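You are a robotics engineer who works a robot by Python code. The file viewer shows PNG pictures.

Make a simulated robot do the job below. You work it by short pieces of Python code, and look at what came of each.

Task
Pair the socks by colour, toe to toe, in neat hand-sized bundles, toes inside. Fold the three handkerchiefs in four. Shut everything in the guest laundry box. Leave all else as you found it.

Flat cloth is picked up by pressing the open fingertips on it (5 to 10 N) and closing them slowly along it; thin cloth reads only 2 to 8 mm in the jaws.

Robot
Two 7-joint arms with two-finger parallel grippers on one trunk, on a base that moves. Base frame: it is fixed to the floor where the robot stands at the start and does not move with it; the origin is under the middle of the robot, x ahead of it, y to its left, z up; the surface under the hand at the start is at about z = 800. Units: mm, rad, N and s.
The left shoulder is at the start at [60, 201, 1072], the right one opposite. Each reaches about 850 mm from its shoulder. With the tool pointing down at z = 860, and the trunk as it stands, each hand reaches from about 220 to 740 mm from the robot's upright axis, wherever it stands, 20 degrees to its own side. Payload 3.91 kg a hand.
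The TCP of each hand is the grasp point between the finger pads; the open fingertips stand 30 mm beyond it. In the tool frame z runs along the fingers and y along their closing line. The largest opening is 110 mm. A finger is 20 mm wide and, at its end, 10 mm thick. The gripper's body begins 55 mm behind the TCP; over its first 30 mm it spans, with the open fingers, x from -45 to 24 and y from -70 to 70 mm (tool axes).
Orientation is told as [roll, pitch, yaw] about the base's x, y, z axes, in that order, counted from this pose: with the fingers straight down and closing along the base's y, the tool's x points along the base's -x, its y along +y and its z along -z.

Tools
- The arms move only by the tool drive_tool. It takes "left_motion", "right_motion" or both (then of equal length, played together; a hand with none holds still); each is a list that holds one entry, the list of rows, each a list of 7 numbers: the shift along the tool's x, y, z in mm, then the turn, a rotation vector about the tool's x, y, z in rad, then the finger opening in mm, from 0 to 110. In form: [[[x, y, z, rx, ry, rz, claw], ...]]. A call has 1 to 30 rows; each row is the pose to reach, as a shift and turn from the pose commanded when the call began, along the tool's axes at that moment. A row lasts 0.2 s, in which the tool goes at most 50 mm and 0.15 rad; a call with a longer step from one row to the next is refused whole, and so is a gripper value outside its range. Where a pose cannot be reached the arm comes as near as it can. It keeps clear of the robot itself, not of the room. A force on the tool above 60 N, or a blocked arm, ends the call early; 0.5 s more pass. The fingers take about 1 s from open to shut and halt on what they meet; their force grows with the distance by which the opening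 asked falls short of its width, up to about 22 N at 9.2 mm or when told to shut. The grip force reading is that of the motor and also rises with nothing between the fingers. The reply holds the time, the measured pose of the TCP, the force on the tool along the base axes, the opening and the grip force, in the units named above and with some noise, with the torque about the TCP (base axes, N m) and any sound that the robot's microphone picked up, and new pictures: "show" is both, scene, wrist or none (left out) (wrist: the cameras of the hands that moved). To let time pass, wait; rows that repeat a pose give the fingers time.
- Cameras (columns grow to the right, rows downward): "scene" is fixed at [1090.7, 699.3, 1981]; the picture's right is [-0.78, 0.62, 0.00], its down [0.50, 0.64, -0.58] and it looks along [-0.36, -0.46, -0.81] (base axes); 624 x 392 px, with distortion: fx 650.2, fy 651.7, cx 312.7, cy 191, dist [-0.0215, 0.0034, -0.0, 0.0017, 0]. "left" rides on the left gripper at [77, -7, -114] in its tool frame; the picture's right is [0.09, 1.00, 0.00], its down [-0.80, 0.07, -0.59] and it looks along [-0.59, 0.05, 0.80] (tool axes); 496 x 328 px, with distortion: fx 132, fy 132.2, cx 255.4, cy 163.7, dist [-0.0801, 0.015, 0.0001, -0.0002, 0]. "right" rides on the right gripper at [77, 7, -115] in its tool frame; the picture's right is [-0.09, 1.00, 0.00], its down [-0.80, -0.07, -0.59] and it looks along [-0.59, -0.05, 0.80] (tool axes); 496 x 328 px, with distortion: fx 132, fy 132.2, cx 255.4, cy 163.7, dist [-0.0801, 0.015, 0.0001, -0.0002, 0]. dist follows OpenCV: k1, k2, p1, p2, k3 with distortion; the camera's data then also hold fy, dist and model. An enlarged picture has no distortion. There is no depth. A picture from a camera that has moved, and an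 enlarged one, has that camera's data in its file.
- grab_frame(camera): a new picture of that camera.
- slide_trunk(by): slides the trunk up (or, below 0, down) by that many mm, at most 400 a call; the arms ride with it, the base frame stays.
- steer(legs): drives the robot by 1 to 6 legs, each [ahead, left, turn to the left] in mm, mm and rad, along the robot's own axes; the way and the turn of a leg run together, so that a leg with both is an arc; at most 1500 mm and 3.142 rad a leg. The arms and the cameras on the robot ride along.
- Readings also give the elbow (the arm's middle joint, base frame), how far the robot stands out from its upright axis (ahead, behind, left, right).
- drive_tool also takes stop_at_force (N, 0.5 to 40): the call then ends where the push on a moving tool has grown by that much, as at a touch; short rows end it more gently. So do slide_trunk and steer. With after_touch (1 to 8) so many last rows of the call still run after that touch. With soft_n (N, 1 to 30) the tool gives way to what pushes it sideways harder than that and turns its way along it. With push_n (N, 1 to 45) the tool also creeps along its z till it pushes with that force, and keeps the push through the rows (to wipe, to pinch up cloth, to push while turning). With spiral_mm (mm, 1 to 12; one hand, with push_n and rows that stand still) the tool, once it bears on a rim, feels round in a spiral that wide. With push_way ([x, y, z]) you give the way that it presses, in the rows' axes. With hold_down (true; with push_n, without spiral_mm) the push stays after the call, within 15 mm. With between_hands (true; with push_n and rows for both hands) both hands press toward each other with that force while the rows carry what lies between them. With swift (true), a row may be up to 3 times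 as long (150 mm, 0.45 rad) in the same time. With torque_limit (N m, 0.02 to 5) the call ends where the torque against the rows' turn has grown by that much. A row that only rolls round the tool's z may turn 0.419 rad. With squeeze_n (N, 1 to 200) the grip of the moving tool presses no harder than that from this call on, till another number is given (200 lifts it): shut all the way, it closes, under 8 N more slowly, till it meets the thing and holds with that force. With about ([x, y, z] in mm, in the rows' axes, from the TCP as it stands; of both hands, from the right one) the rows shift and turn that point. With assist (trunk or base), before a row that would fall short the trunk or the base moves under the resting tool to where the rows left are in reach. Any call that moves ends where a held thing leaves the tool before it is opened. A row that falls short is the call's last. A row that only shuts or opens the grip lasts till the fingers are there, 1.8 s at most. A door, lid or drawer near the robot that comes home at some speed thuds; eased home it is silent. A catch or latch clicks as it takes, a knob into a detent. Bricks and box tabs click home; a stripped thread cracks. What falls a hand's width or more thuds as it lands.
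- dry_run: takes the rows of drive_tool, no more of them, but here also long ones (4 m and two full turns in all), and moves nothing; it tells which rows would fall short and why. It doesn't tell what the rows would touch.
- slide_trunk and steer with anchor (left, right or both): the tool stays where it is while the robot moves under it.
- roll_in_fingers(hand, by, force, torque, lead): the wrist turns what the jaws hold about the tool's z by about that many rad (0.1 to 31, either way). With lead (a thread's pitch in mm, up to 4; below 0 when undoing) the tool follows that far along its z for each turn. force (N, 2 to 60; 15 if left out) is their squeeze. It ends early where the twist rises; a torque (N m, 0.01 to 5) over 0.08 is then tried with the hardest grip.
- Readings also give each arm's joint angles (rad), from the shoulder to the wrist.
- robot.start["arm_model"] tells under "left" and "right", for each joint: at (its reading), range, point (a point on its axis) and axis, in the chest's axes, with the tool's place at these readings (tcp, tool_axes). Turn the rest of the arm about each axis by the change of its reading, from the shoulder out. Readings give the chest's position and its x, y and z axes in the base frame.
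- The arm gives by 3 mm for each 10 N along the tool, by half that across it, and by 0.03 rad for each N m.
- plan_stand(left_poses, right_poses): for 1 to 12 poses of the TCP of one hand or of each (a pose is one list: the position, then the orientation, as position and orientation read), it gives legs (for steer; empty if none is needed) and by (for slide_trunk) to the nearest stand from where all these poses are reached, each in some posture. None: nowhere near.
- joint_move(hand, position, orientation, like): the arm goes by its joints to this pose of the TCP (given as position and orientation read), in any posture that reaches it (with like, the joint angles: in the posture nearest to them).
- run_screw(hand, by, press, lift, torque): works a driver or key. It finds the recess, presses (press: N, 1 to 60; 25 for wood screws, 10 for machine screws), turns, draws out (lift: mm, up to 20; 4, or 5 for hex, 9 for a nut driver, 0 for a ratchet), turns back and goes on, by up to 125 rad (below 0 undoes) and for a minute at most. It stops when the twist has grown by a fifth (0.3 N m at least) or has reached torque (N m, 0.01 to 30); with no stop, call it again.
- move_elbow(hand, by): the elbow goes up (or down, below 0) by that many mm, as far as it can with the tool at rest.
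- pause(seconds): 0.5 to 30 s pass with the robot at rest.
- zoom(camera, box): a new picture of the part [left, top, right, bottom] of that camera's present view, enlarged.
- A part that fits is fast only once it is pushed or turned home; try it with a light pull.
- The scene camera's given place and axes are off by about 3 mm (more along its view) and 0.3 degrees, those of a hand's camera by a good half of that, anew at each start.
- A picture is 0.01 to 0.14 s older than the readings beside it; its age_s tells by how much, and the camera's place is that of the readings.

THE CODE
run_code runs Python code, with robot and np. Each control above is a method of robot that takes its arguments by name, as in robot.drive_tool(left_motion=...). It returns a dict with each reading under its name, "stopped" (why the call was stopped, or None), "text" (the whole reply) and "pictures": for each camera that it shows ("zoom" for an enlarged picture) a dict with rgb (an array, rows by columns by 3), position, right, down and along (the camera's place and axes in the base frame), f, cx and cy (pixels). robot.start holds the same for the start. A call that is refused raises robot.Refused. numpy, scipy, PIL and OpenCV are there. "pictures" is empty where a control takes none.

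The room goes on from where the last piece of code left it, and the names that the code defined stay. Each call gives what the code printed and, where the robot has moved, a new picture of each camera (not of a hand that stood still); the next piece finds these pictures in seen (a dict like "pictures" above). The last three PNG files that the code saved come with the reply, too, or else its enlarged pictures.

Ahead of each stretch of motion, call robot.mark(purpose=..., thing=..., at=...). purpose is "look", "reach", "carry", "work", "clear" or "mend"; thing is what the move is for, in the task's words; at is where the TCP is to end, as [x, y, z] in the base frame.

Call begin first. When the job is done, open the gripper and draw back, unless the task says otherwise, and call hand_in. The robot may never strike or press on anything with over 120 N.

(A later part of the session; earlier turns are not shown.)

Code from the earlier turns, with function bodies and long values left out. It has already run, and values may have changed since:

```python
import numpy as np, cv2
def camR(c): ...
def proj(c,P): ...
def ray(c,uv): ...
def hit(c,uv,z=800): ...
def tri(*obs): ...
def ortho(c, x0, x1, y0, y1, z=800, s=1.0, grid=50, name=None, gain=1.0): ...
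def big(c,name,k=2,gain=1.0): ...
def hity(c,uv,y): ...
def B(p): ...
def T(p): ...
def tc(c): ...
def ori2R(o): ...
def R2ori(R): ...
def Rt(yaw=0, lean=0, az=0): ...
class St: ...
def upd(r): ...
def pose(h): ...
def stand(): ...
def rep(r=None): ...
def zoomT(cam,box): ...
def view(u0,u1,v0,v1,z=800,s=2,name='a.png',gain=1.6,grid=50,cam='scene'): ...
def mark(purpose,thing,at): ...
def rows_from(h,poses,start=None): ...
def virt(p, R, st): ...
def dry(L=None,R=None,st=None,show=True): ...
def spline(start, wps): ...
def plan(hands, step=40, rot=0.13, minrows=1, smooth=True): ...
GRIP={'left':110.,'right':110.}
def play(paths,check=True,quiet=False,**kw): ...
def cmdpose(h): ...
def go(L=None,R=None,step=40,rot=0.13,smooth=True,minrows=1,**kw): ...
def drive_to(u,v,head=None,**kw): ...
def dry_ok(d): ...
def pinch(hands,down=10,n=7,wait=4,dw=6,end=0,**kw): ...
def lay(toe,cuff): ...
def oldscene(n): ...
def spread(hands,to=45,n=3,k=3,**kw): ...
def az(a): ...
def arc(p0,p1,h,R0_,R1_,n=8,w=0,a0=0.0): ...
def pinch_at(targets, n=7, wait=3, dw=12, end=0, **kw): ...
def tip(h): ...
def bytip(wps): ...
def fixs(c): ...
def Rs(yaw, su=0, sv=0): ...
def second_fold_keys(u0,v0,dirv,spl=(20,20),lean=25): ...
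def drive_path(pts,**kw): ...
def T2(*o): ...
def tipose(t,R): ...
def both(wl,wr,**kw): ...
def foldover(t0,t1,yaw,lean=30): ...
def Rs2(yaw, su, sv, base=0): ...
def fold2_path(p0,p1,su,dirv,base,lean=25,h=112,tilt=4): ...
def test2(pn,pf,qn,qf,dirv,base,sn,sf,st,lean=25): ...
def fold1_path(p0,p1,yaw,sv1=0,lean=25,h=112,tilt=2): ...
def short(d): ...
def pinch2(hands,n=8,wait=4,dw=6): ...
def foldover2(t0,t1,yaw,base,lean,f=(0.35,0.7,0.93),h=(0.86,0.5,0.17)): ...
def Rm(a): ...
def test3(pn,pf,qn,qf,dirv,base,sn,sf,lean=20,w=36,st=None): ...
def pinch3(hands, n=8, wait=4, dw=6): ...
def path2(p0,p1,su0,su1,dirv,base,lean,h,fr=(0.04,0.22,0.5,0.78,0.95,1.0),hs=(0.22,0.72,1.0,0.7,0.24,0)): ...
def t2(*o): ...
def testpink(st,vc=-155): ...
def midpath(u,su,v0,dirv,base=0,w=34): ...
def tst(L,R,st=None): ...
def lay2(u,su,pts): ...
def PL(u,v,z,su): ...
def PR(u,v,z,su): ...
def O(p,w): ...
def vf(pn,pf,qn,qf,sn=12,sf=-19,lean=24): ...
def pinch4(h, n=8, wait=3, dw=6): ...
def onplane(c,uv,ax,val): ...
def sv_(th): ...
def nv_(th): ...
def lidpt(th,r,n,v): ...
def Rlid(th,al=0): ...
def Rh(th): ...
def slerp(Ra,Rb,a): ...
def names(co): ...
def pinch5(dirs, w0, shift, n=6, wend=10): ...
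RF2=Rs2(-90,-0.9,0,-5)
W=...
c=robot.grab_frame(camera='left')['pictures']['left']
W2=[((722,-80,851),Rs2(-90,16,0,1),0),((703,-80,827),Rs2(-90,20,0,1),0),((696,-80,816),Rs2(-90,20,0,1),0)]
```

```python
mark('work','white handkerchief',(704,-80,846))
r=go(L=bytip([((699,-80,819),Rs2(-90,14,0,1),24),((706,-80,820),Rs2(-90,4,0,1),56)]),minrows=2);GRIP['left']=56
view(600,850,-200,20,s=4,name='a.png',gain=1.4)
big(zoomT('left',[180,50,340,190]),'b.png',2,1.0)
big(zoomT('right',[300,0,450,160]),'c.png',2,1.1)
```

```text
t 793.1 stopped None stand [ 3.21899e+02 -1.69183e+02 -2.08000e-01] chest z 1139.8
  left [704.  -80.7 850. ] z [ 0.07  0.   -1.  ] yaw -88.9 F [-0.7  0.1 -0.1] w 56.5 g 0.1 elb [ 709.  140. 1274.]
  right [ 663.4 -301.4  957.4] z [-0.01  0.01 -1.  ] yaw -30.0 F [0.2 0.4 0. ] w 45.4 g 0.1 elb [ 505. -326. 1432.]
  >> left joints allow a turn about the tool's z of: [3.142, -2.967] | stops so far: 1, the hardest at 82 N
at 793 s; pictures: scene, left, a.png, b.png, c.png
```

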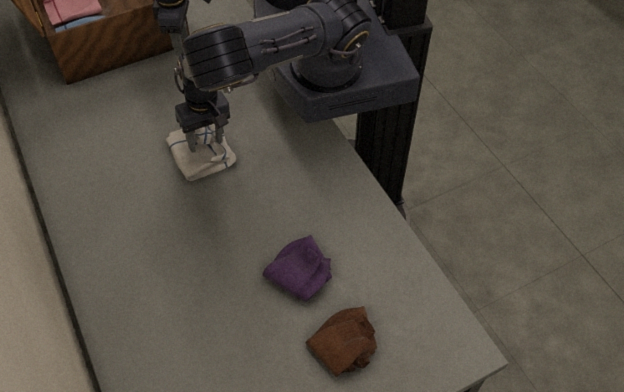

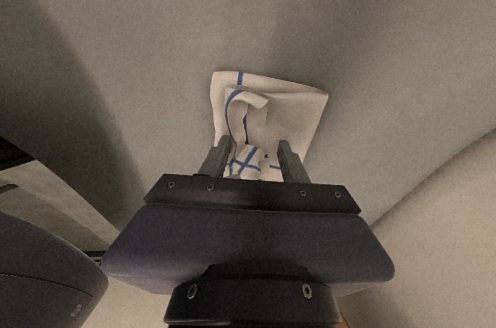

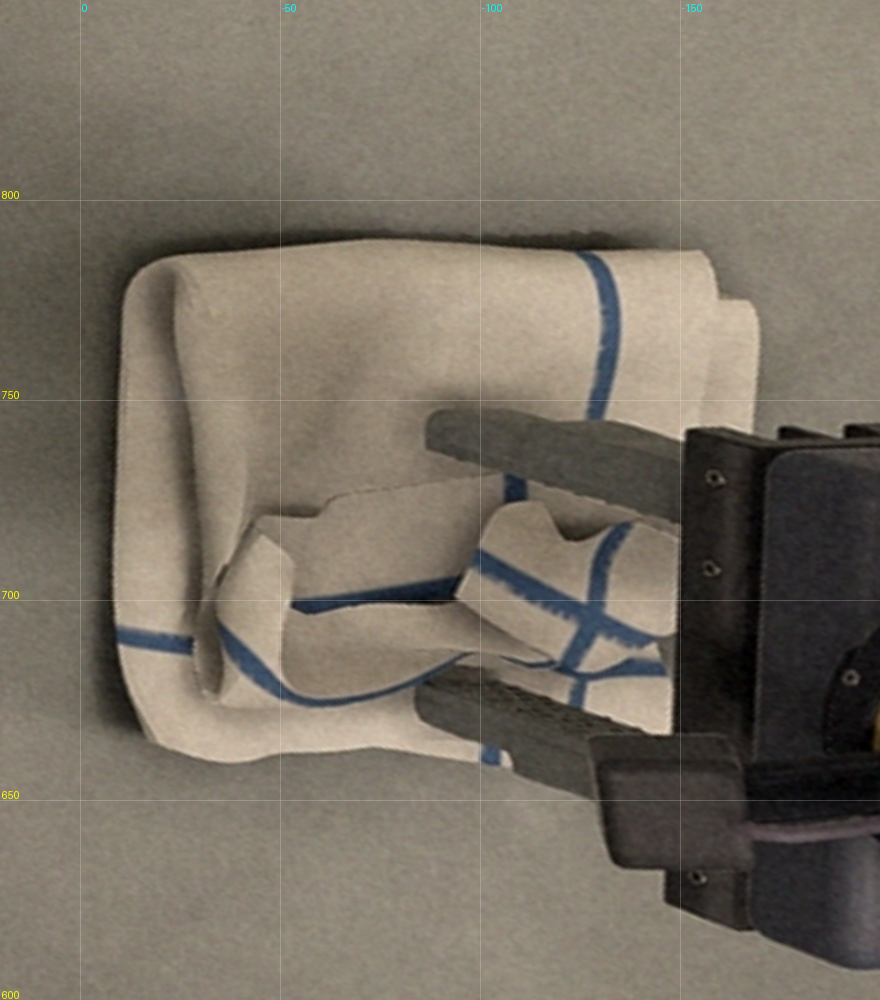

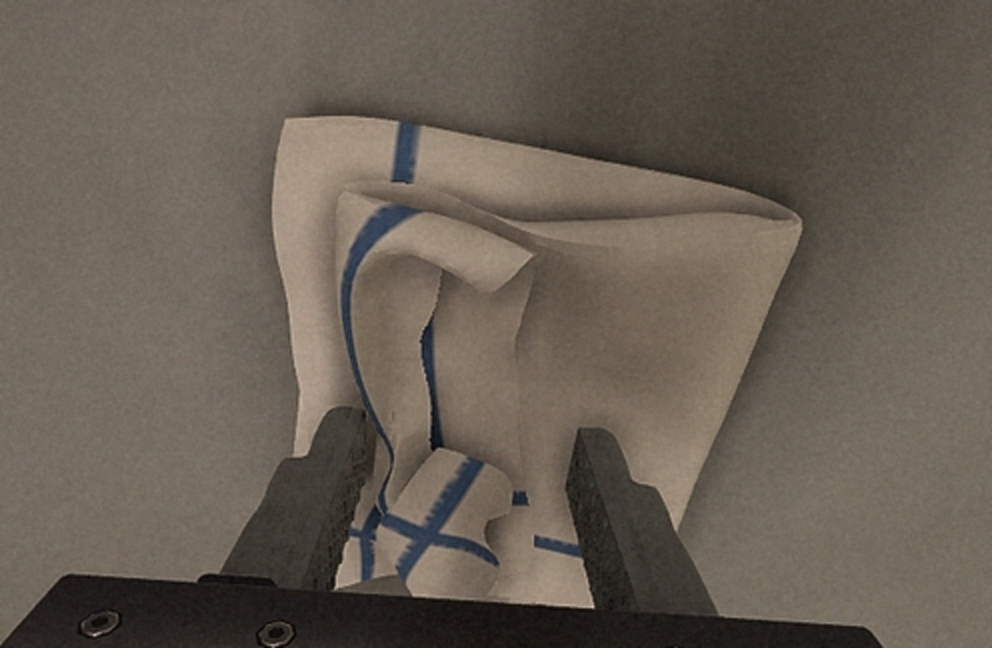

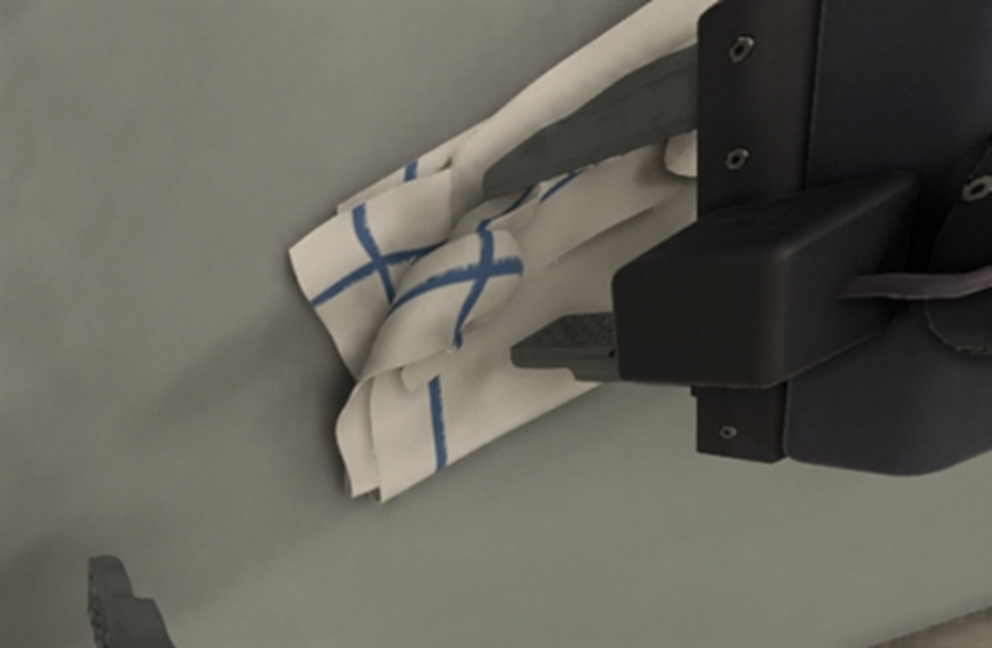

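```python
mark('mend','white handkerchief',(696,-82,833))
RS=Rs2(-90,-1.5,0,1)
r=go(L=bytip([((708,-81,850),Rs2(-90,1,0,1),50),((728,-82,852),RS,20),((737,-82,840),RS,0)]),step=14,minrows=2,quiet=True)
r=go(L=bytip([((737,-82,806),RS,0)]),step=12,quiet=True);rep(r)
ws=np.linspace(0,88,17)[1:];ss=np.linspace(0,-44,17)
rows=[[0,0,0,0,0,0,0]]*2+[[0,float(ss[i]),0,0,0,0,float(ws[i])] for i in range(16)]+[[0,-44,0,0,0,0,88]]*2
r=upd(robot.drive_tool(left_motion=[rows],push_n=5));rep(r);GRIP['left']=88
view(600,850,-200,20,s=4,name='a.png',gain=1.4)
big(zoomT('left',[160,50,350,190]),'b.png',2,1.0)
big(zoomT('right',[300,0,450,160]),'c.png',2,1.1)
```

```text
t 795.5 stopped None stand [ 3.21899e+02 -1.69183e+02 -2.08000e-01] chest z 1140.5
  left [738.  -82.1 835.7] z [-0.03 -0.   -1.  ] yaw -89.0 F [-0.6  0.3  0.1] w 0.0 g 17.5 elb [ 717.  144. 1255.]
  right [ 663.6 -301.3  957.4] z [-0.01  0.01 -1.  ] yaw -30.0 F [ 0.5  0.3 -0.1] w 45.4 g 0.0 elb [ 505. -326. 1432.]
  >> left joints allow a turn about the tool's z of: [2.793, -5.236] | stops so far: 1, the hardest at 82 N
t 799.9 stopped None stand [ 3.21899e+02 -1.69183e+02 -2.08000e-01] chest z 1140.5
  left [694.2 -83.3 833. ] z [-0.02  0.   -1.  ] yaw -89.2 F [0.8 0.3 4.6] w 88.2 g 0.6 elb [ 718.  136. 1260.]
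  right [ 663.4 -301.4  957.4] z [-0.01  0.01 -1.  ] yaw -30.0 F [ 0.2  0.1 -0.1] w 45.4 g 0.1 elb [ 505. -326. 1432.]
  >> left joints allow a turn about the tool's z of: [2.967, -2.967] | stops so far: 1, the hardest at 82 N
at 800 s; pictures: scene, left, a.png, b.png, c.png
```

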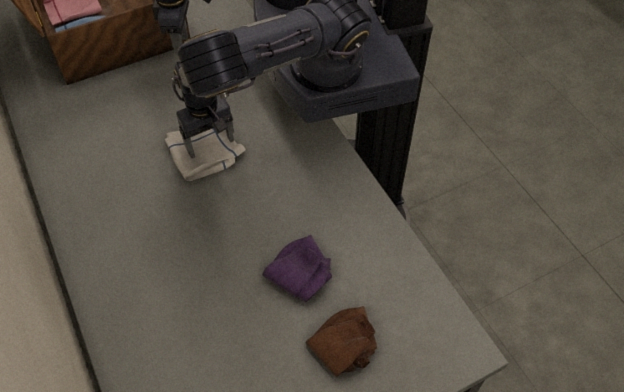

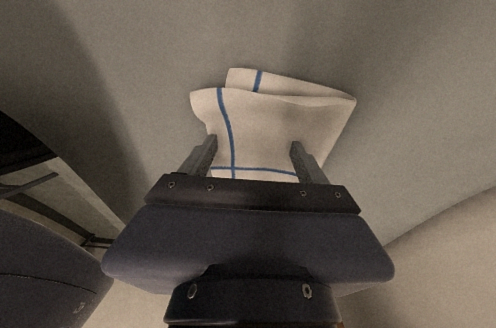

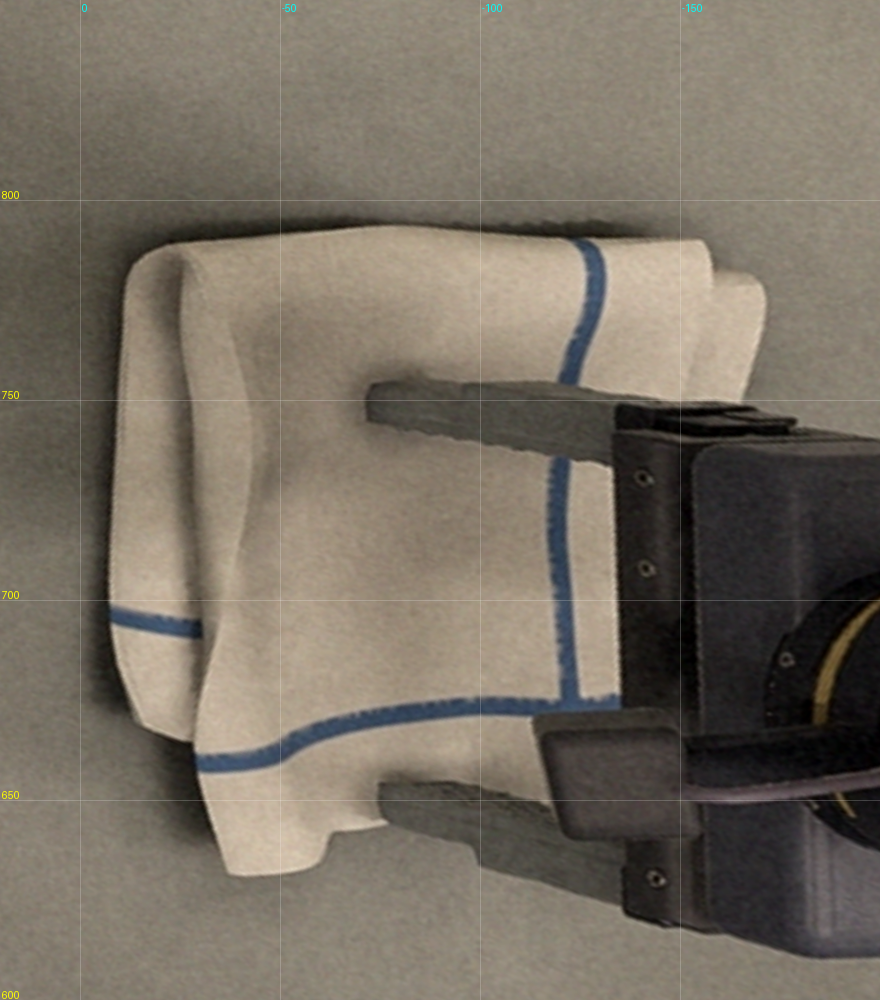

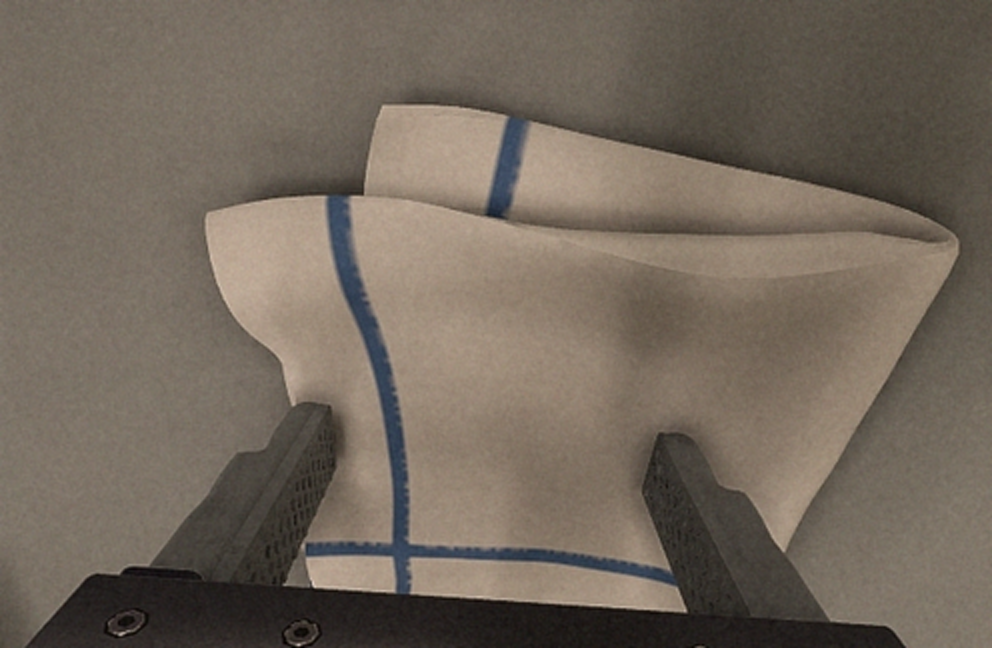

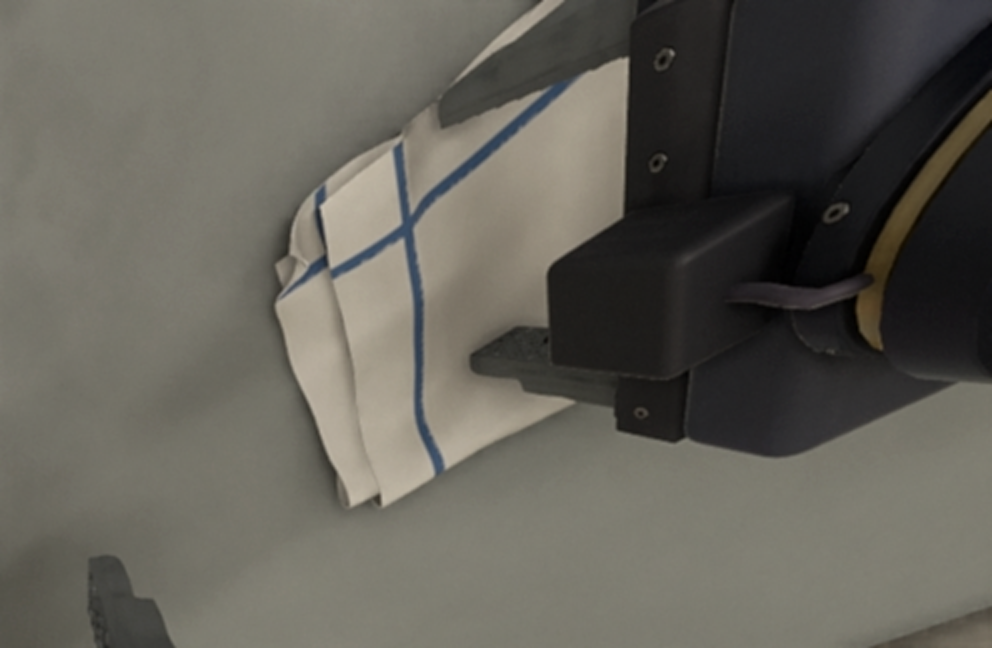

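```python
mark('clear','white handkerchief',(700,40,950))
r=go(L=bytip([((694,-83,840),RS,88),((695,-50,900),Rs(-80,0,0),90)]),step=25,quiet=True)
view(560,780,200,580,s=3,name='c.png',gain=1.6)
mark('reach','brown socks and white handkerchief',(655,470,960))
RW=Rs2(-90,-2.5,0,0)
Lw=[((690,100,950),Rs(-55,0,0),100),((670,320,960),Rs(-20,0,0),110),((655,470,930),Rs(0,0,0),110)]
Rw=[((685,-270,925),Rs(-45,0,0),46),((745,-150,905),Rs(-75,0,0),46),((768,-86,870),RW,46)]
print(tst(Lw,Rw))
r=both(Lw,Rw,step=45);GRIP['left']=110;GRIP['right']=46
view(600,850,-200,20,z=808,s=4,name='a.png',gain=1.0,cam='right')
c=robot.grab_frame(camera='left')['pictures']['left'];big(c,'b.png',2,1.2)
```

```text
every row is in reach
t 804.4 stopped None stand [ 3.21899e+02 -1.69183e+02 -2.08000e-01] chest z 1139.5
  left [652.2 470.5 960.6] z [ 0.  0. -1.] yaw 0.3 F [-0.4  0.2 -0.2] w 110.1 g 0.1 elb [ 473.  281. 1344.]
  right [769.7 -85.9 900.4] z [-0.04  0.   -1.  ] yaw -90.0 F [0.4 0.2 0.1] w 45.4 g 0.0 elb [ 539. -154. 1299.]
  >> left joints allow a turn about the tool's z of: [2.443, -4.712] | right joints allow a turn about the tool's z of: [1.396, -5.76] | stops so far: 1, the hardest at 82 N
at 804 s; pictures: scene, right, left, c.png, a.png, b.png
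```

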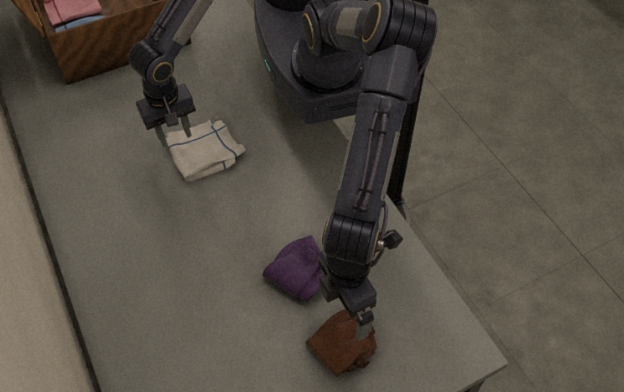

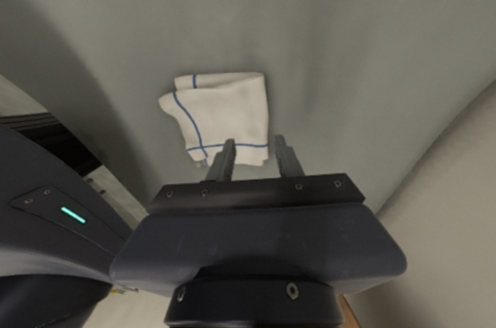

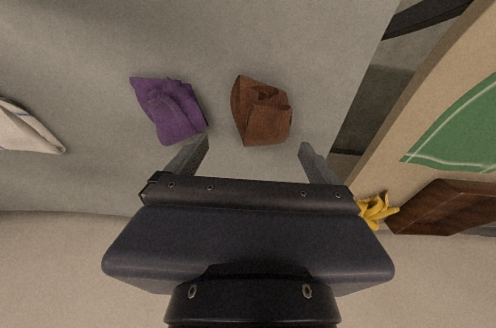

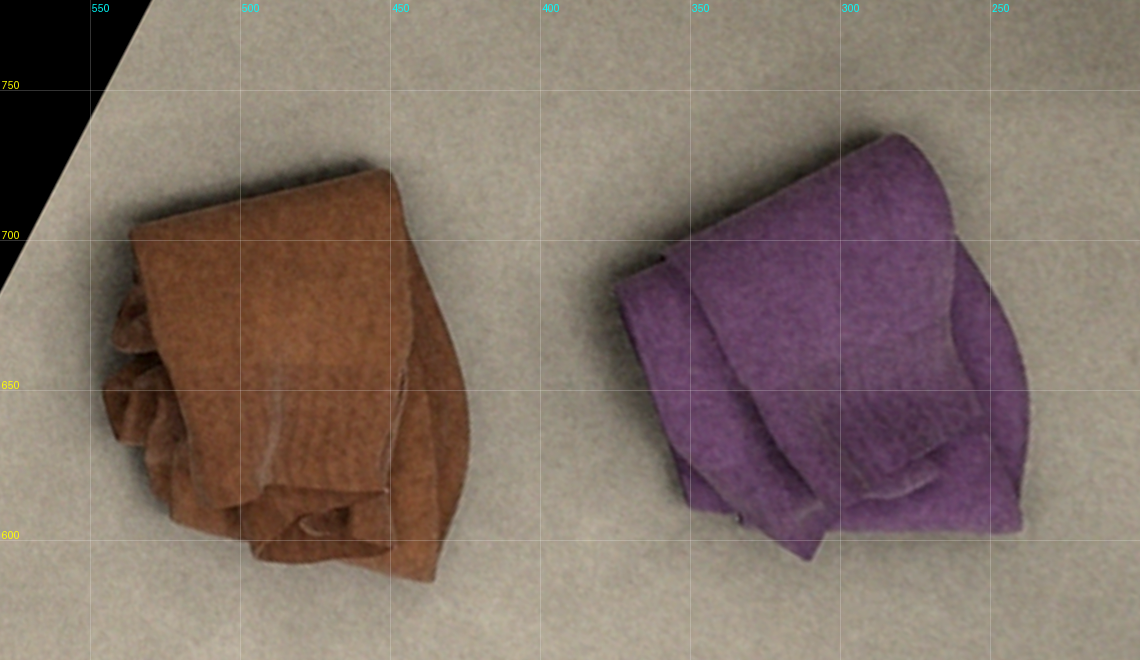

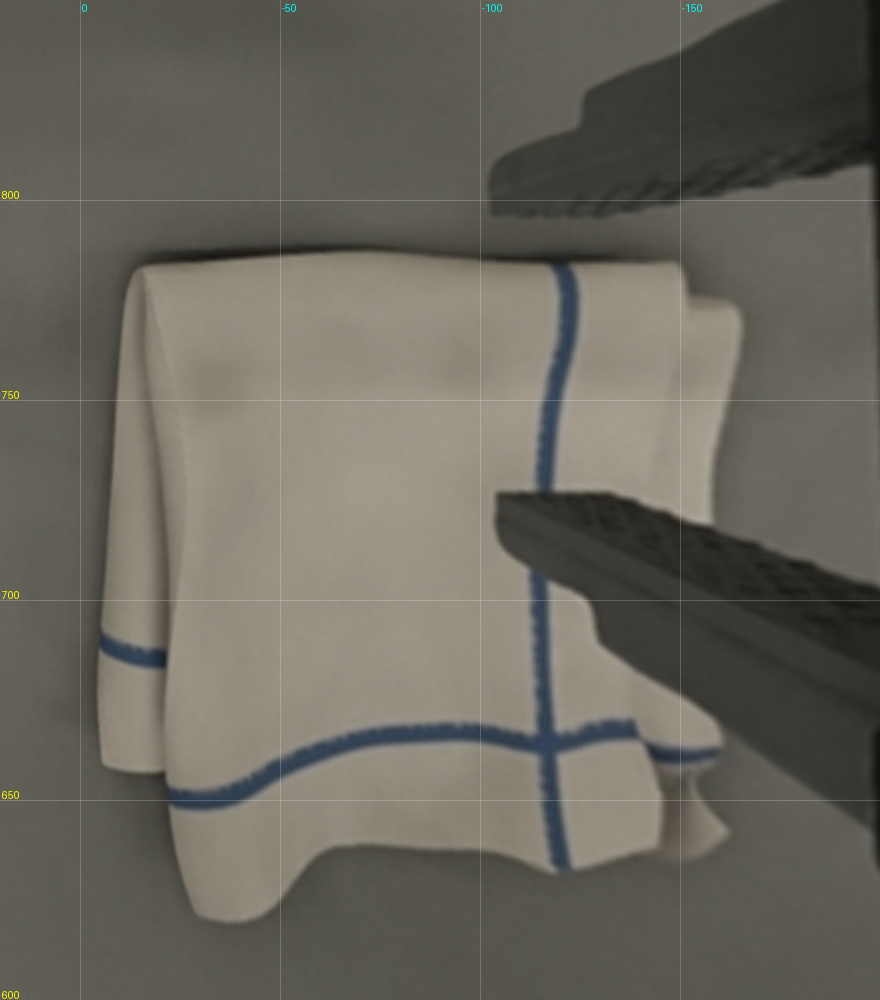

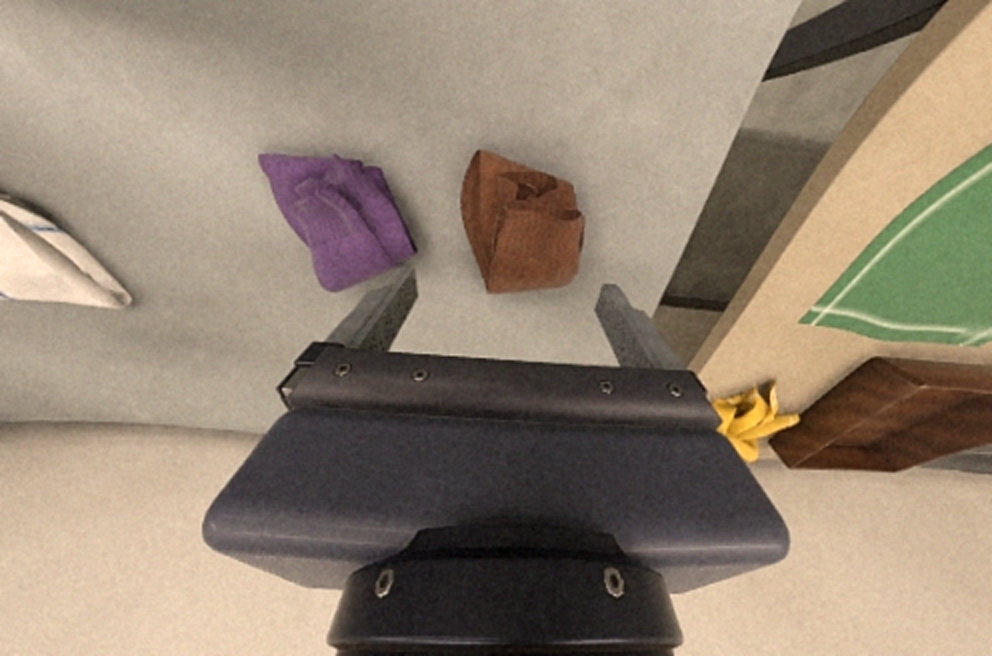

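```python
view(560,780,200,580,z=815,s=3,name='a.png',gain=1.3,cam='left')
big(zoomT('left',[215,60,315,160]),'b.png',2,1.5)
big(zoomT('scene',[250,225,400,385]),'c.png',2,1.7)
```

```text
at 804 s; pictures: a.png, b.png, c.png
```

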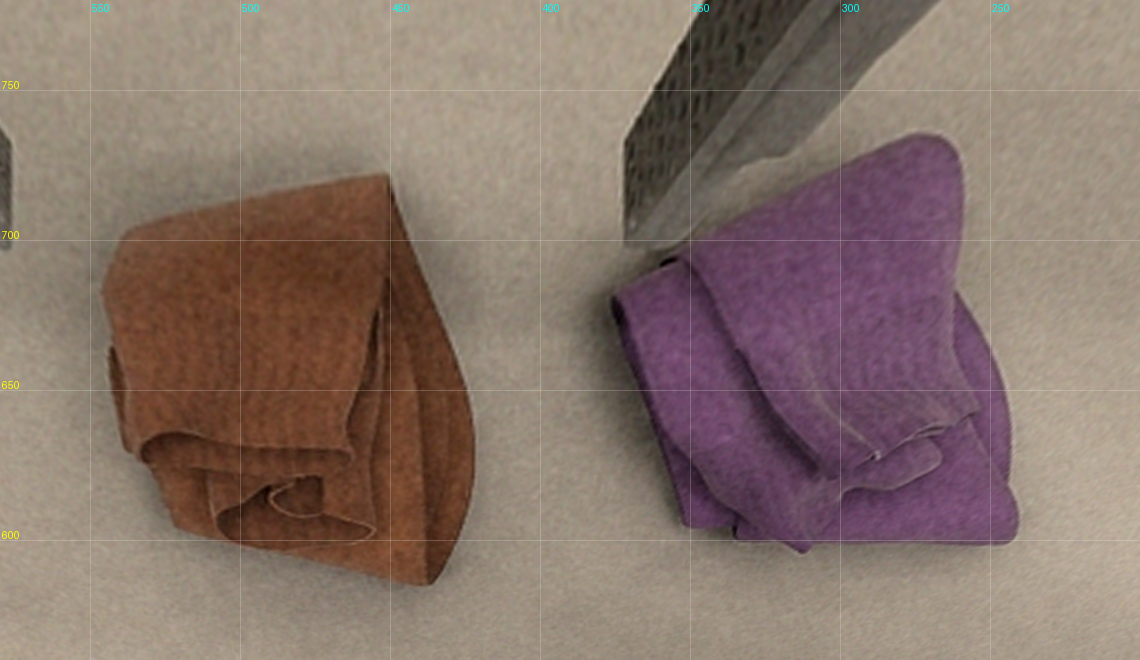

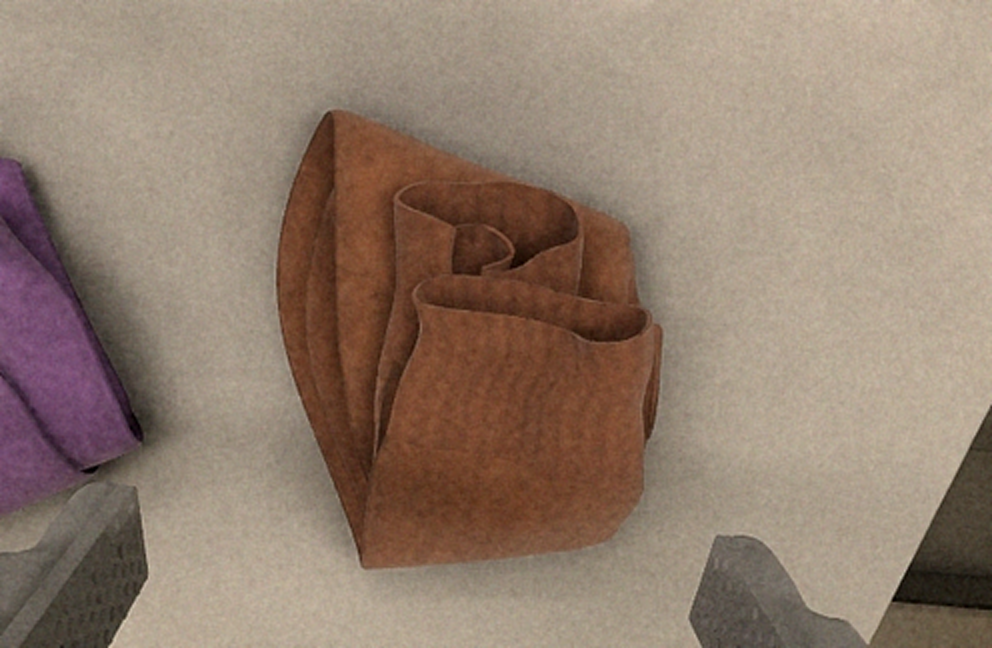

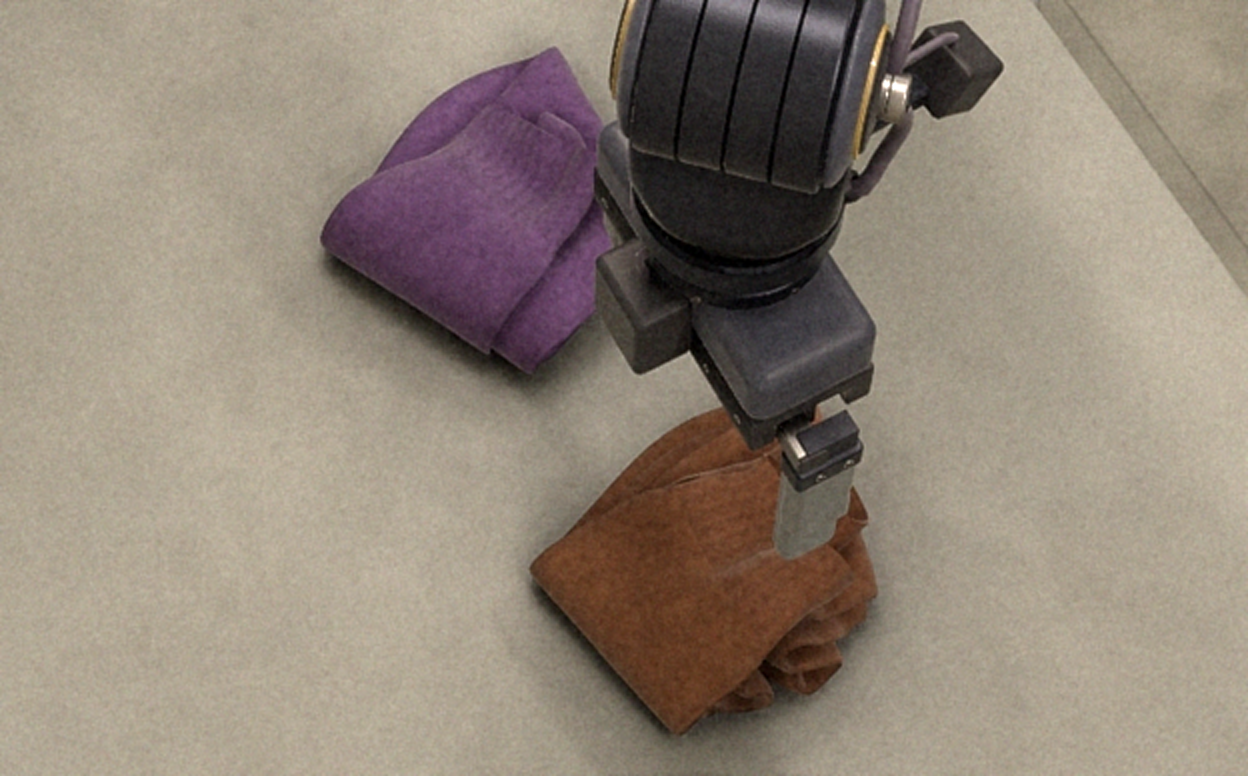

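```python
RK=Rs(0,-12,0)
mark('reach','brown socks',(663,492,835))
print(tst([((660,490,870),RK,110),((657,492,805),RK,110)],None))
r=go(L=bytip([((660,491,870),RK,110),((657,493,830),RK,110),((657,492,806.5),RK,110)]),step=16)
big(zoomT('left',[150,50,370,195]),'a.png',2,1.4)
r=go(L=bytip([((657,492,806.5),RK,w_) for w_ in (98,86,74,62,52)]),minrows=8);GRIP['left']=52
big(zoomT('left',[150,50,370,195]),'b.png',2,1.4)
big(zoomT('scene',[270,265,420,392]),'c.png',2,1.7)
```

```text
every row is in reach
t 806.6 stopped None stand [ 3.21899e+02 -1.69183e+02 -2.08000e-01] chest z 1140.4
  left [663.1 491.7 836.1] z [-0.21 -0.   -0.98] yaw -0.2 F [-0.5  0.3  0.4] w 110.1 g 0.0 elb [ 531.  322. 1238.]
  right [769.9 -86.  900.6] z [-0.04  0.   -1.  ] yaw -89.9 F [0.1 0.  0.2] w 45.4 g 0.0 elb [ 539. -154. 1300.]
  >> left joints allow a turn about the tool's z of: [2.443, -4.363] | stops so far: 1, the hardest at 82 N
t 809.8 stopped None stand [ 3.21899e+02 -1.69183e+02 -2.08000e-01] chest z 1140.4
  left [663.4 491.7 836.1] z [-0.21  0.01 -0.98] yaw 0.3 F [-0.5  0.   0.4] w 51.7 g 1.2 elb [ 532.  322. 1239.]
  right [769.9 -86.  900.6] z [-0.04  0.   -1.  ] yaw -89.9 F [0.3 0.2 0. ] w 45.4 g 0.0 elb [ 539. -154. 1300.]
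  >> left joints allow a turn about the tool's z of: [2.443, -4.363] | stops so far: 1, the hardest at 82 N
at 812 s; pictures: scene, left, a.png, b.png, c.png
```

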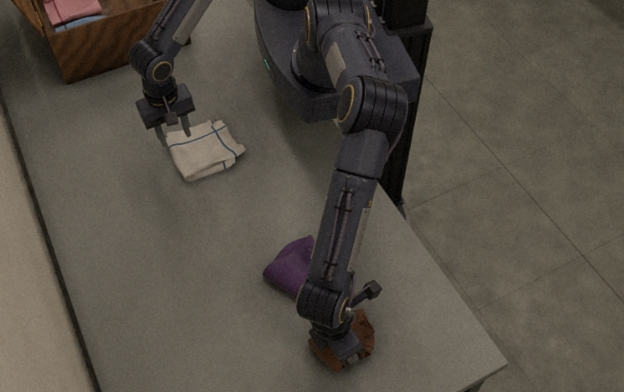

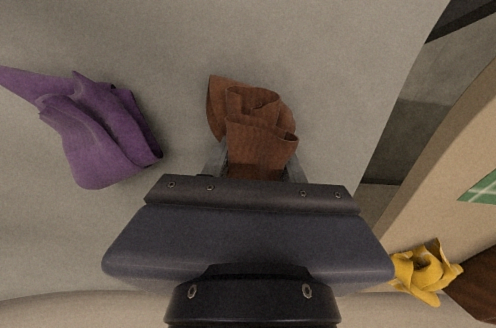

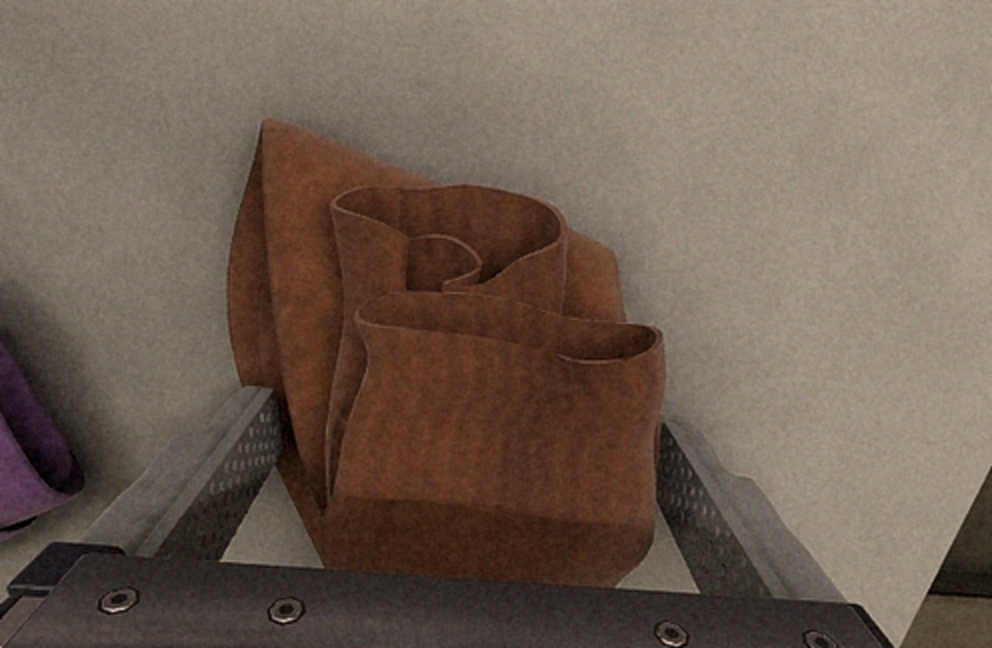

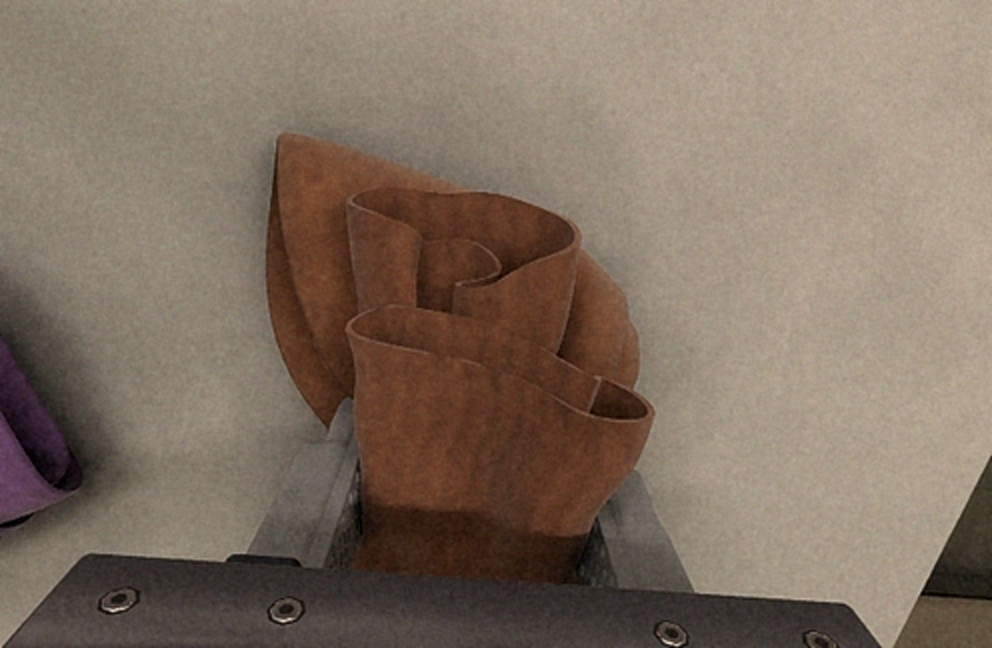

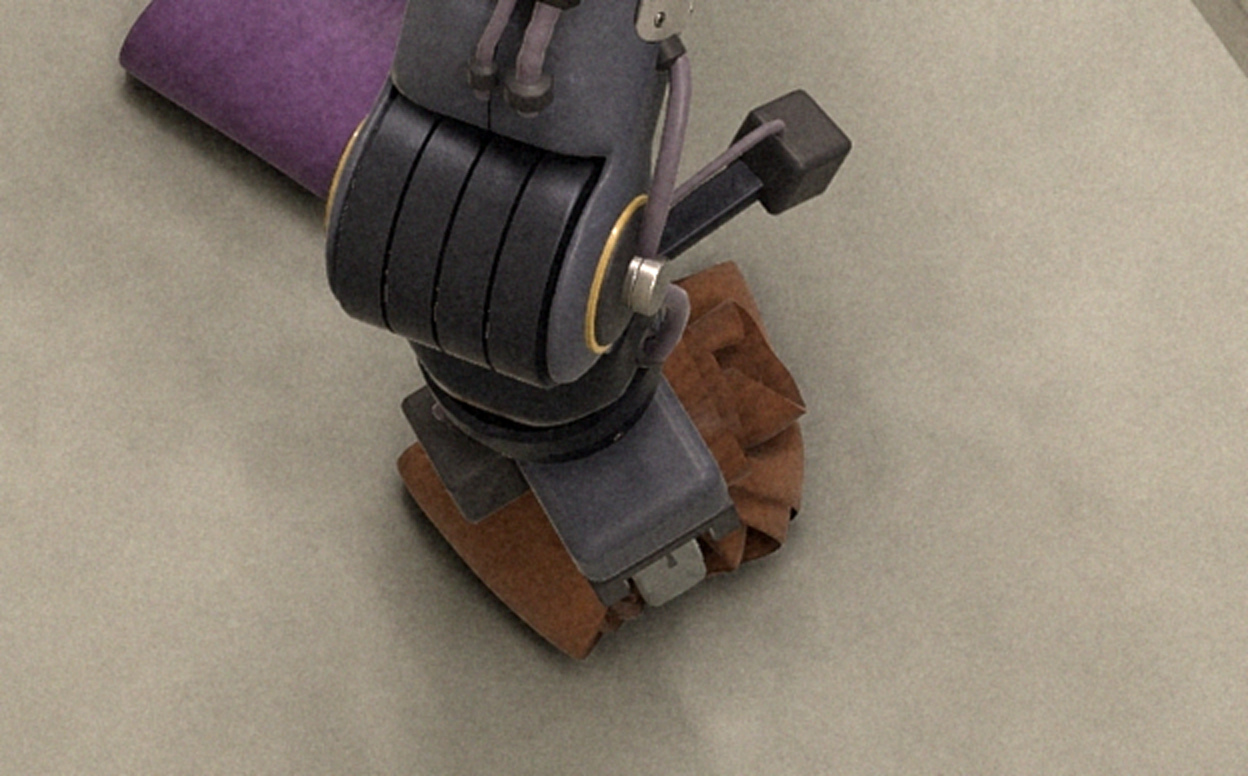

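```python
r=go(L=bytip([((657,492,806.5),RK,w_) for w_ in (46,38)]),minrows=4);GRIP['left']=38
mark('carry','brown socks',(663,492,875))
r=go(L=bytip([((657,492,845),RK,38)]),step=10)
big(zoomT('left',[150,50,370,195]),'b.png',2,1.4)
big(zoomT('scene',[270,255,420,385]),'c.png',2,1.7)
```

```text
t 818.1 stopped None stand [ 3.21899e+02 -1.69183e+02 -2.08000e-01] chest z 1140.4
  left [663.2 492.6 835.7] z [-0.21 -0.01 -0.98] yaw -0.1 F [-0.4  0.   1. ] w 39.0 g 2.2 elb [ 532.  322. 1236.]
  right [769.9 -86.  900.6] z [-0.04  0.   -1.  ] yaw -89.9 F [0.2 0.1 0.2] w 45.4 g 0.2 elb [ 539. -154. 1300.]
  >> left joints allow a turn about the tool's z of: [2.443, -4.363] | stops so far: 1, the hardest at 82 N
t 819.3 stopped None stand [ 3.21899e+02 -1.69183e+02 -2.08000e-01] chest z 1140.4
  left [662.8 491.3 874.4] z [-0.21  0.   -0.98] yaw -0.1 F [-0.9  0.  -0.3] w 38.4 g 0.4 elb [ 526.  314. 1265.]
  right [769.9 -86.  900.6] z [-0.04  0.   -1.  ] yaw -89.9 F [0.1 0.1 0.1] w 45.4 g 0.0 elb [ 539. -154. 1300.]
  >> left joints allow a turn about the tool's z of: [2.443, -4.363] | stops so far: 1, the hardest at 82 N
at 819 s; pictures: scene, left, b.png, c.png
```

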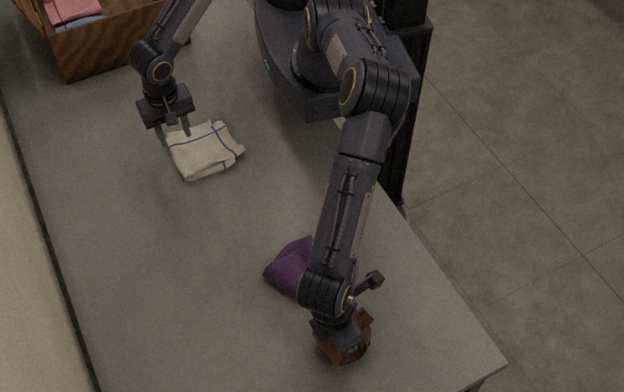

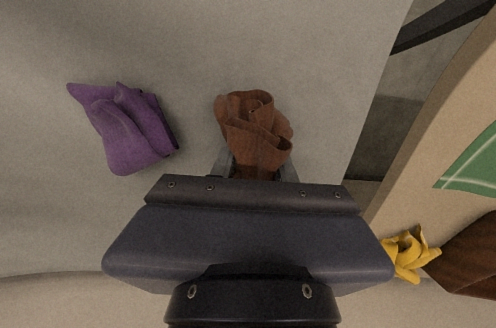

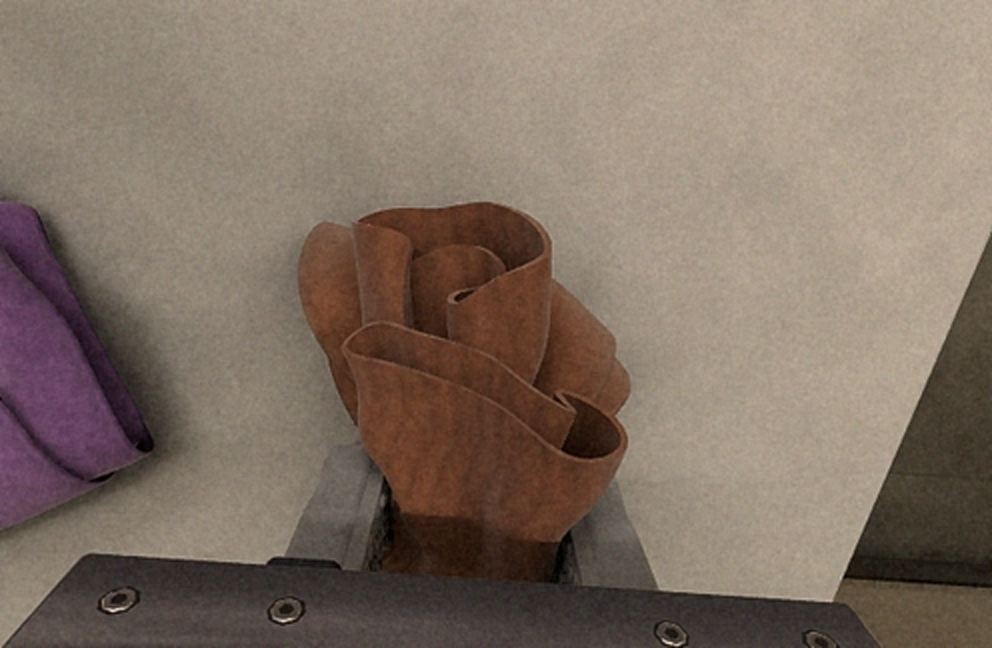

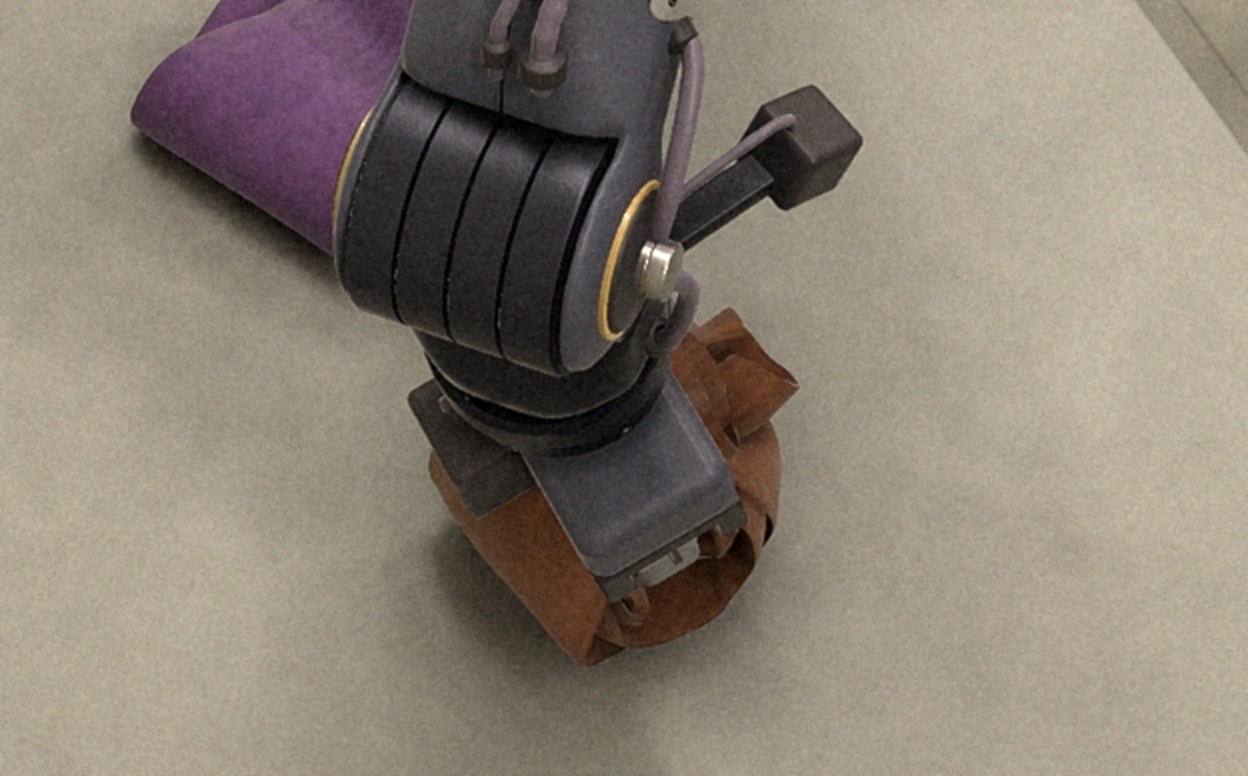

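```python
mark('mend','brown socks',(663,492,838))
r=go(L=bytip([((657,492,812),RK,38)]),step=12,quiet=True)
r=go(L=bytip([((657,492,813),RK,110)]),minrows=3);GRIP['left']=110
view(560,780,380,600,z=810,s=4,name='a.png',gain=1.3,cam='left')
big(zoomT('left',[150,50,370,195]),'b.png',2,1.4)
big(zoomT('scene',[270,265,420,392]),'c.png',2,1.7)
```

```text
t 826.5 stopped None stand [ 3.21899e+02 -1.69183e+02 -2.08000e-01] chest z 1139.1
  left [663.2 492.1 842.2] z [-0.21  0.   -0.98] yaw 0.2 F [-0.7  0.4  0. ] w 110.1 g 0.1 elb [ 530.  321. 1242.]
  right [769.9 -86.  900.6] z [-0.04  0.   -1.  ] yaw -89.9 F [0.3 0.3 0. ] w 45.4 g 0.1 elb [ 539. -154. 1299.]
  >> left joints allow a turn about the tool's z of: [2.443, -4.363] | stops so far: 1, the hardest at 82 N
at 827 s; pictures: scene, left, a.png, b.png, c.png
```

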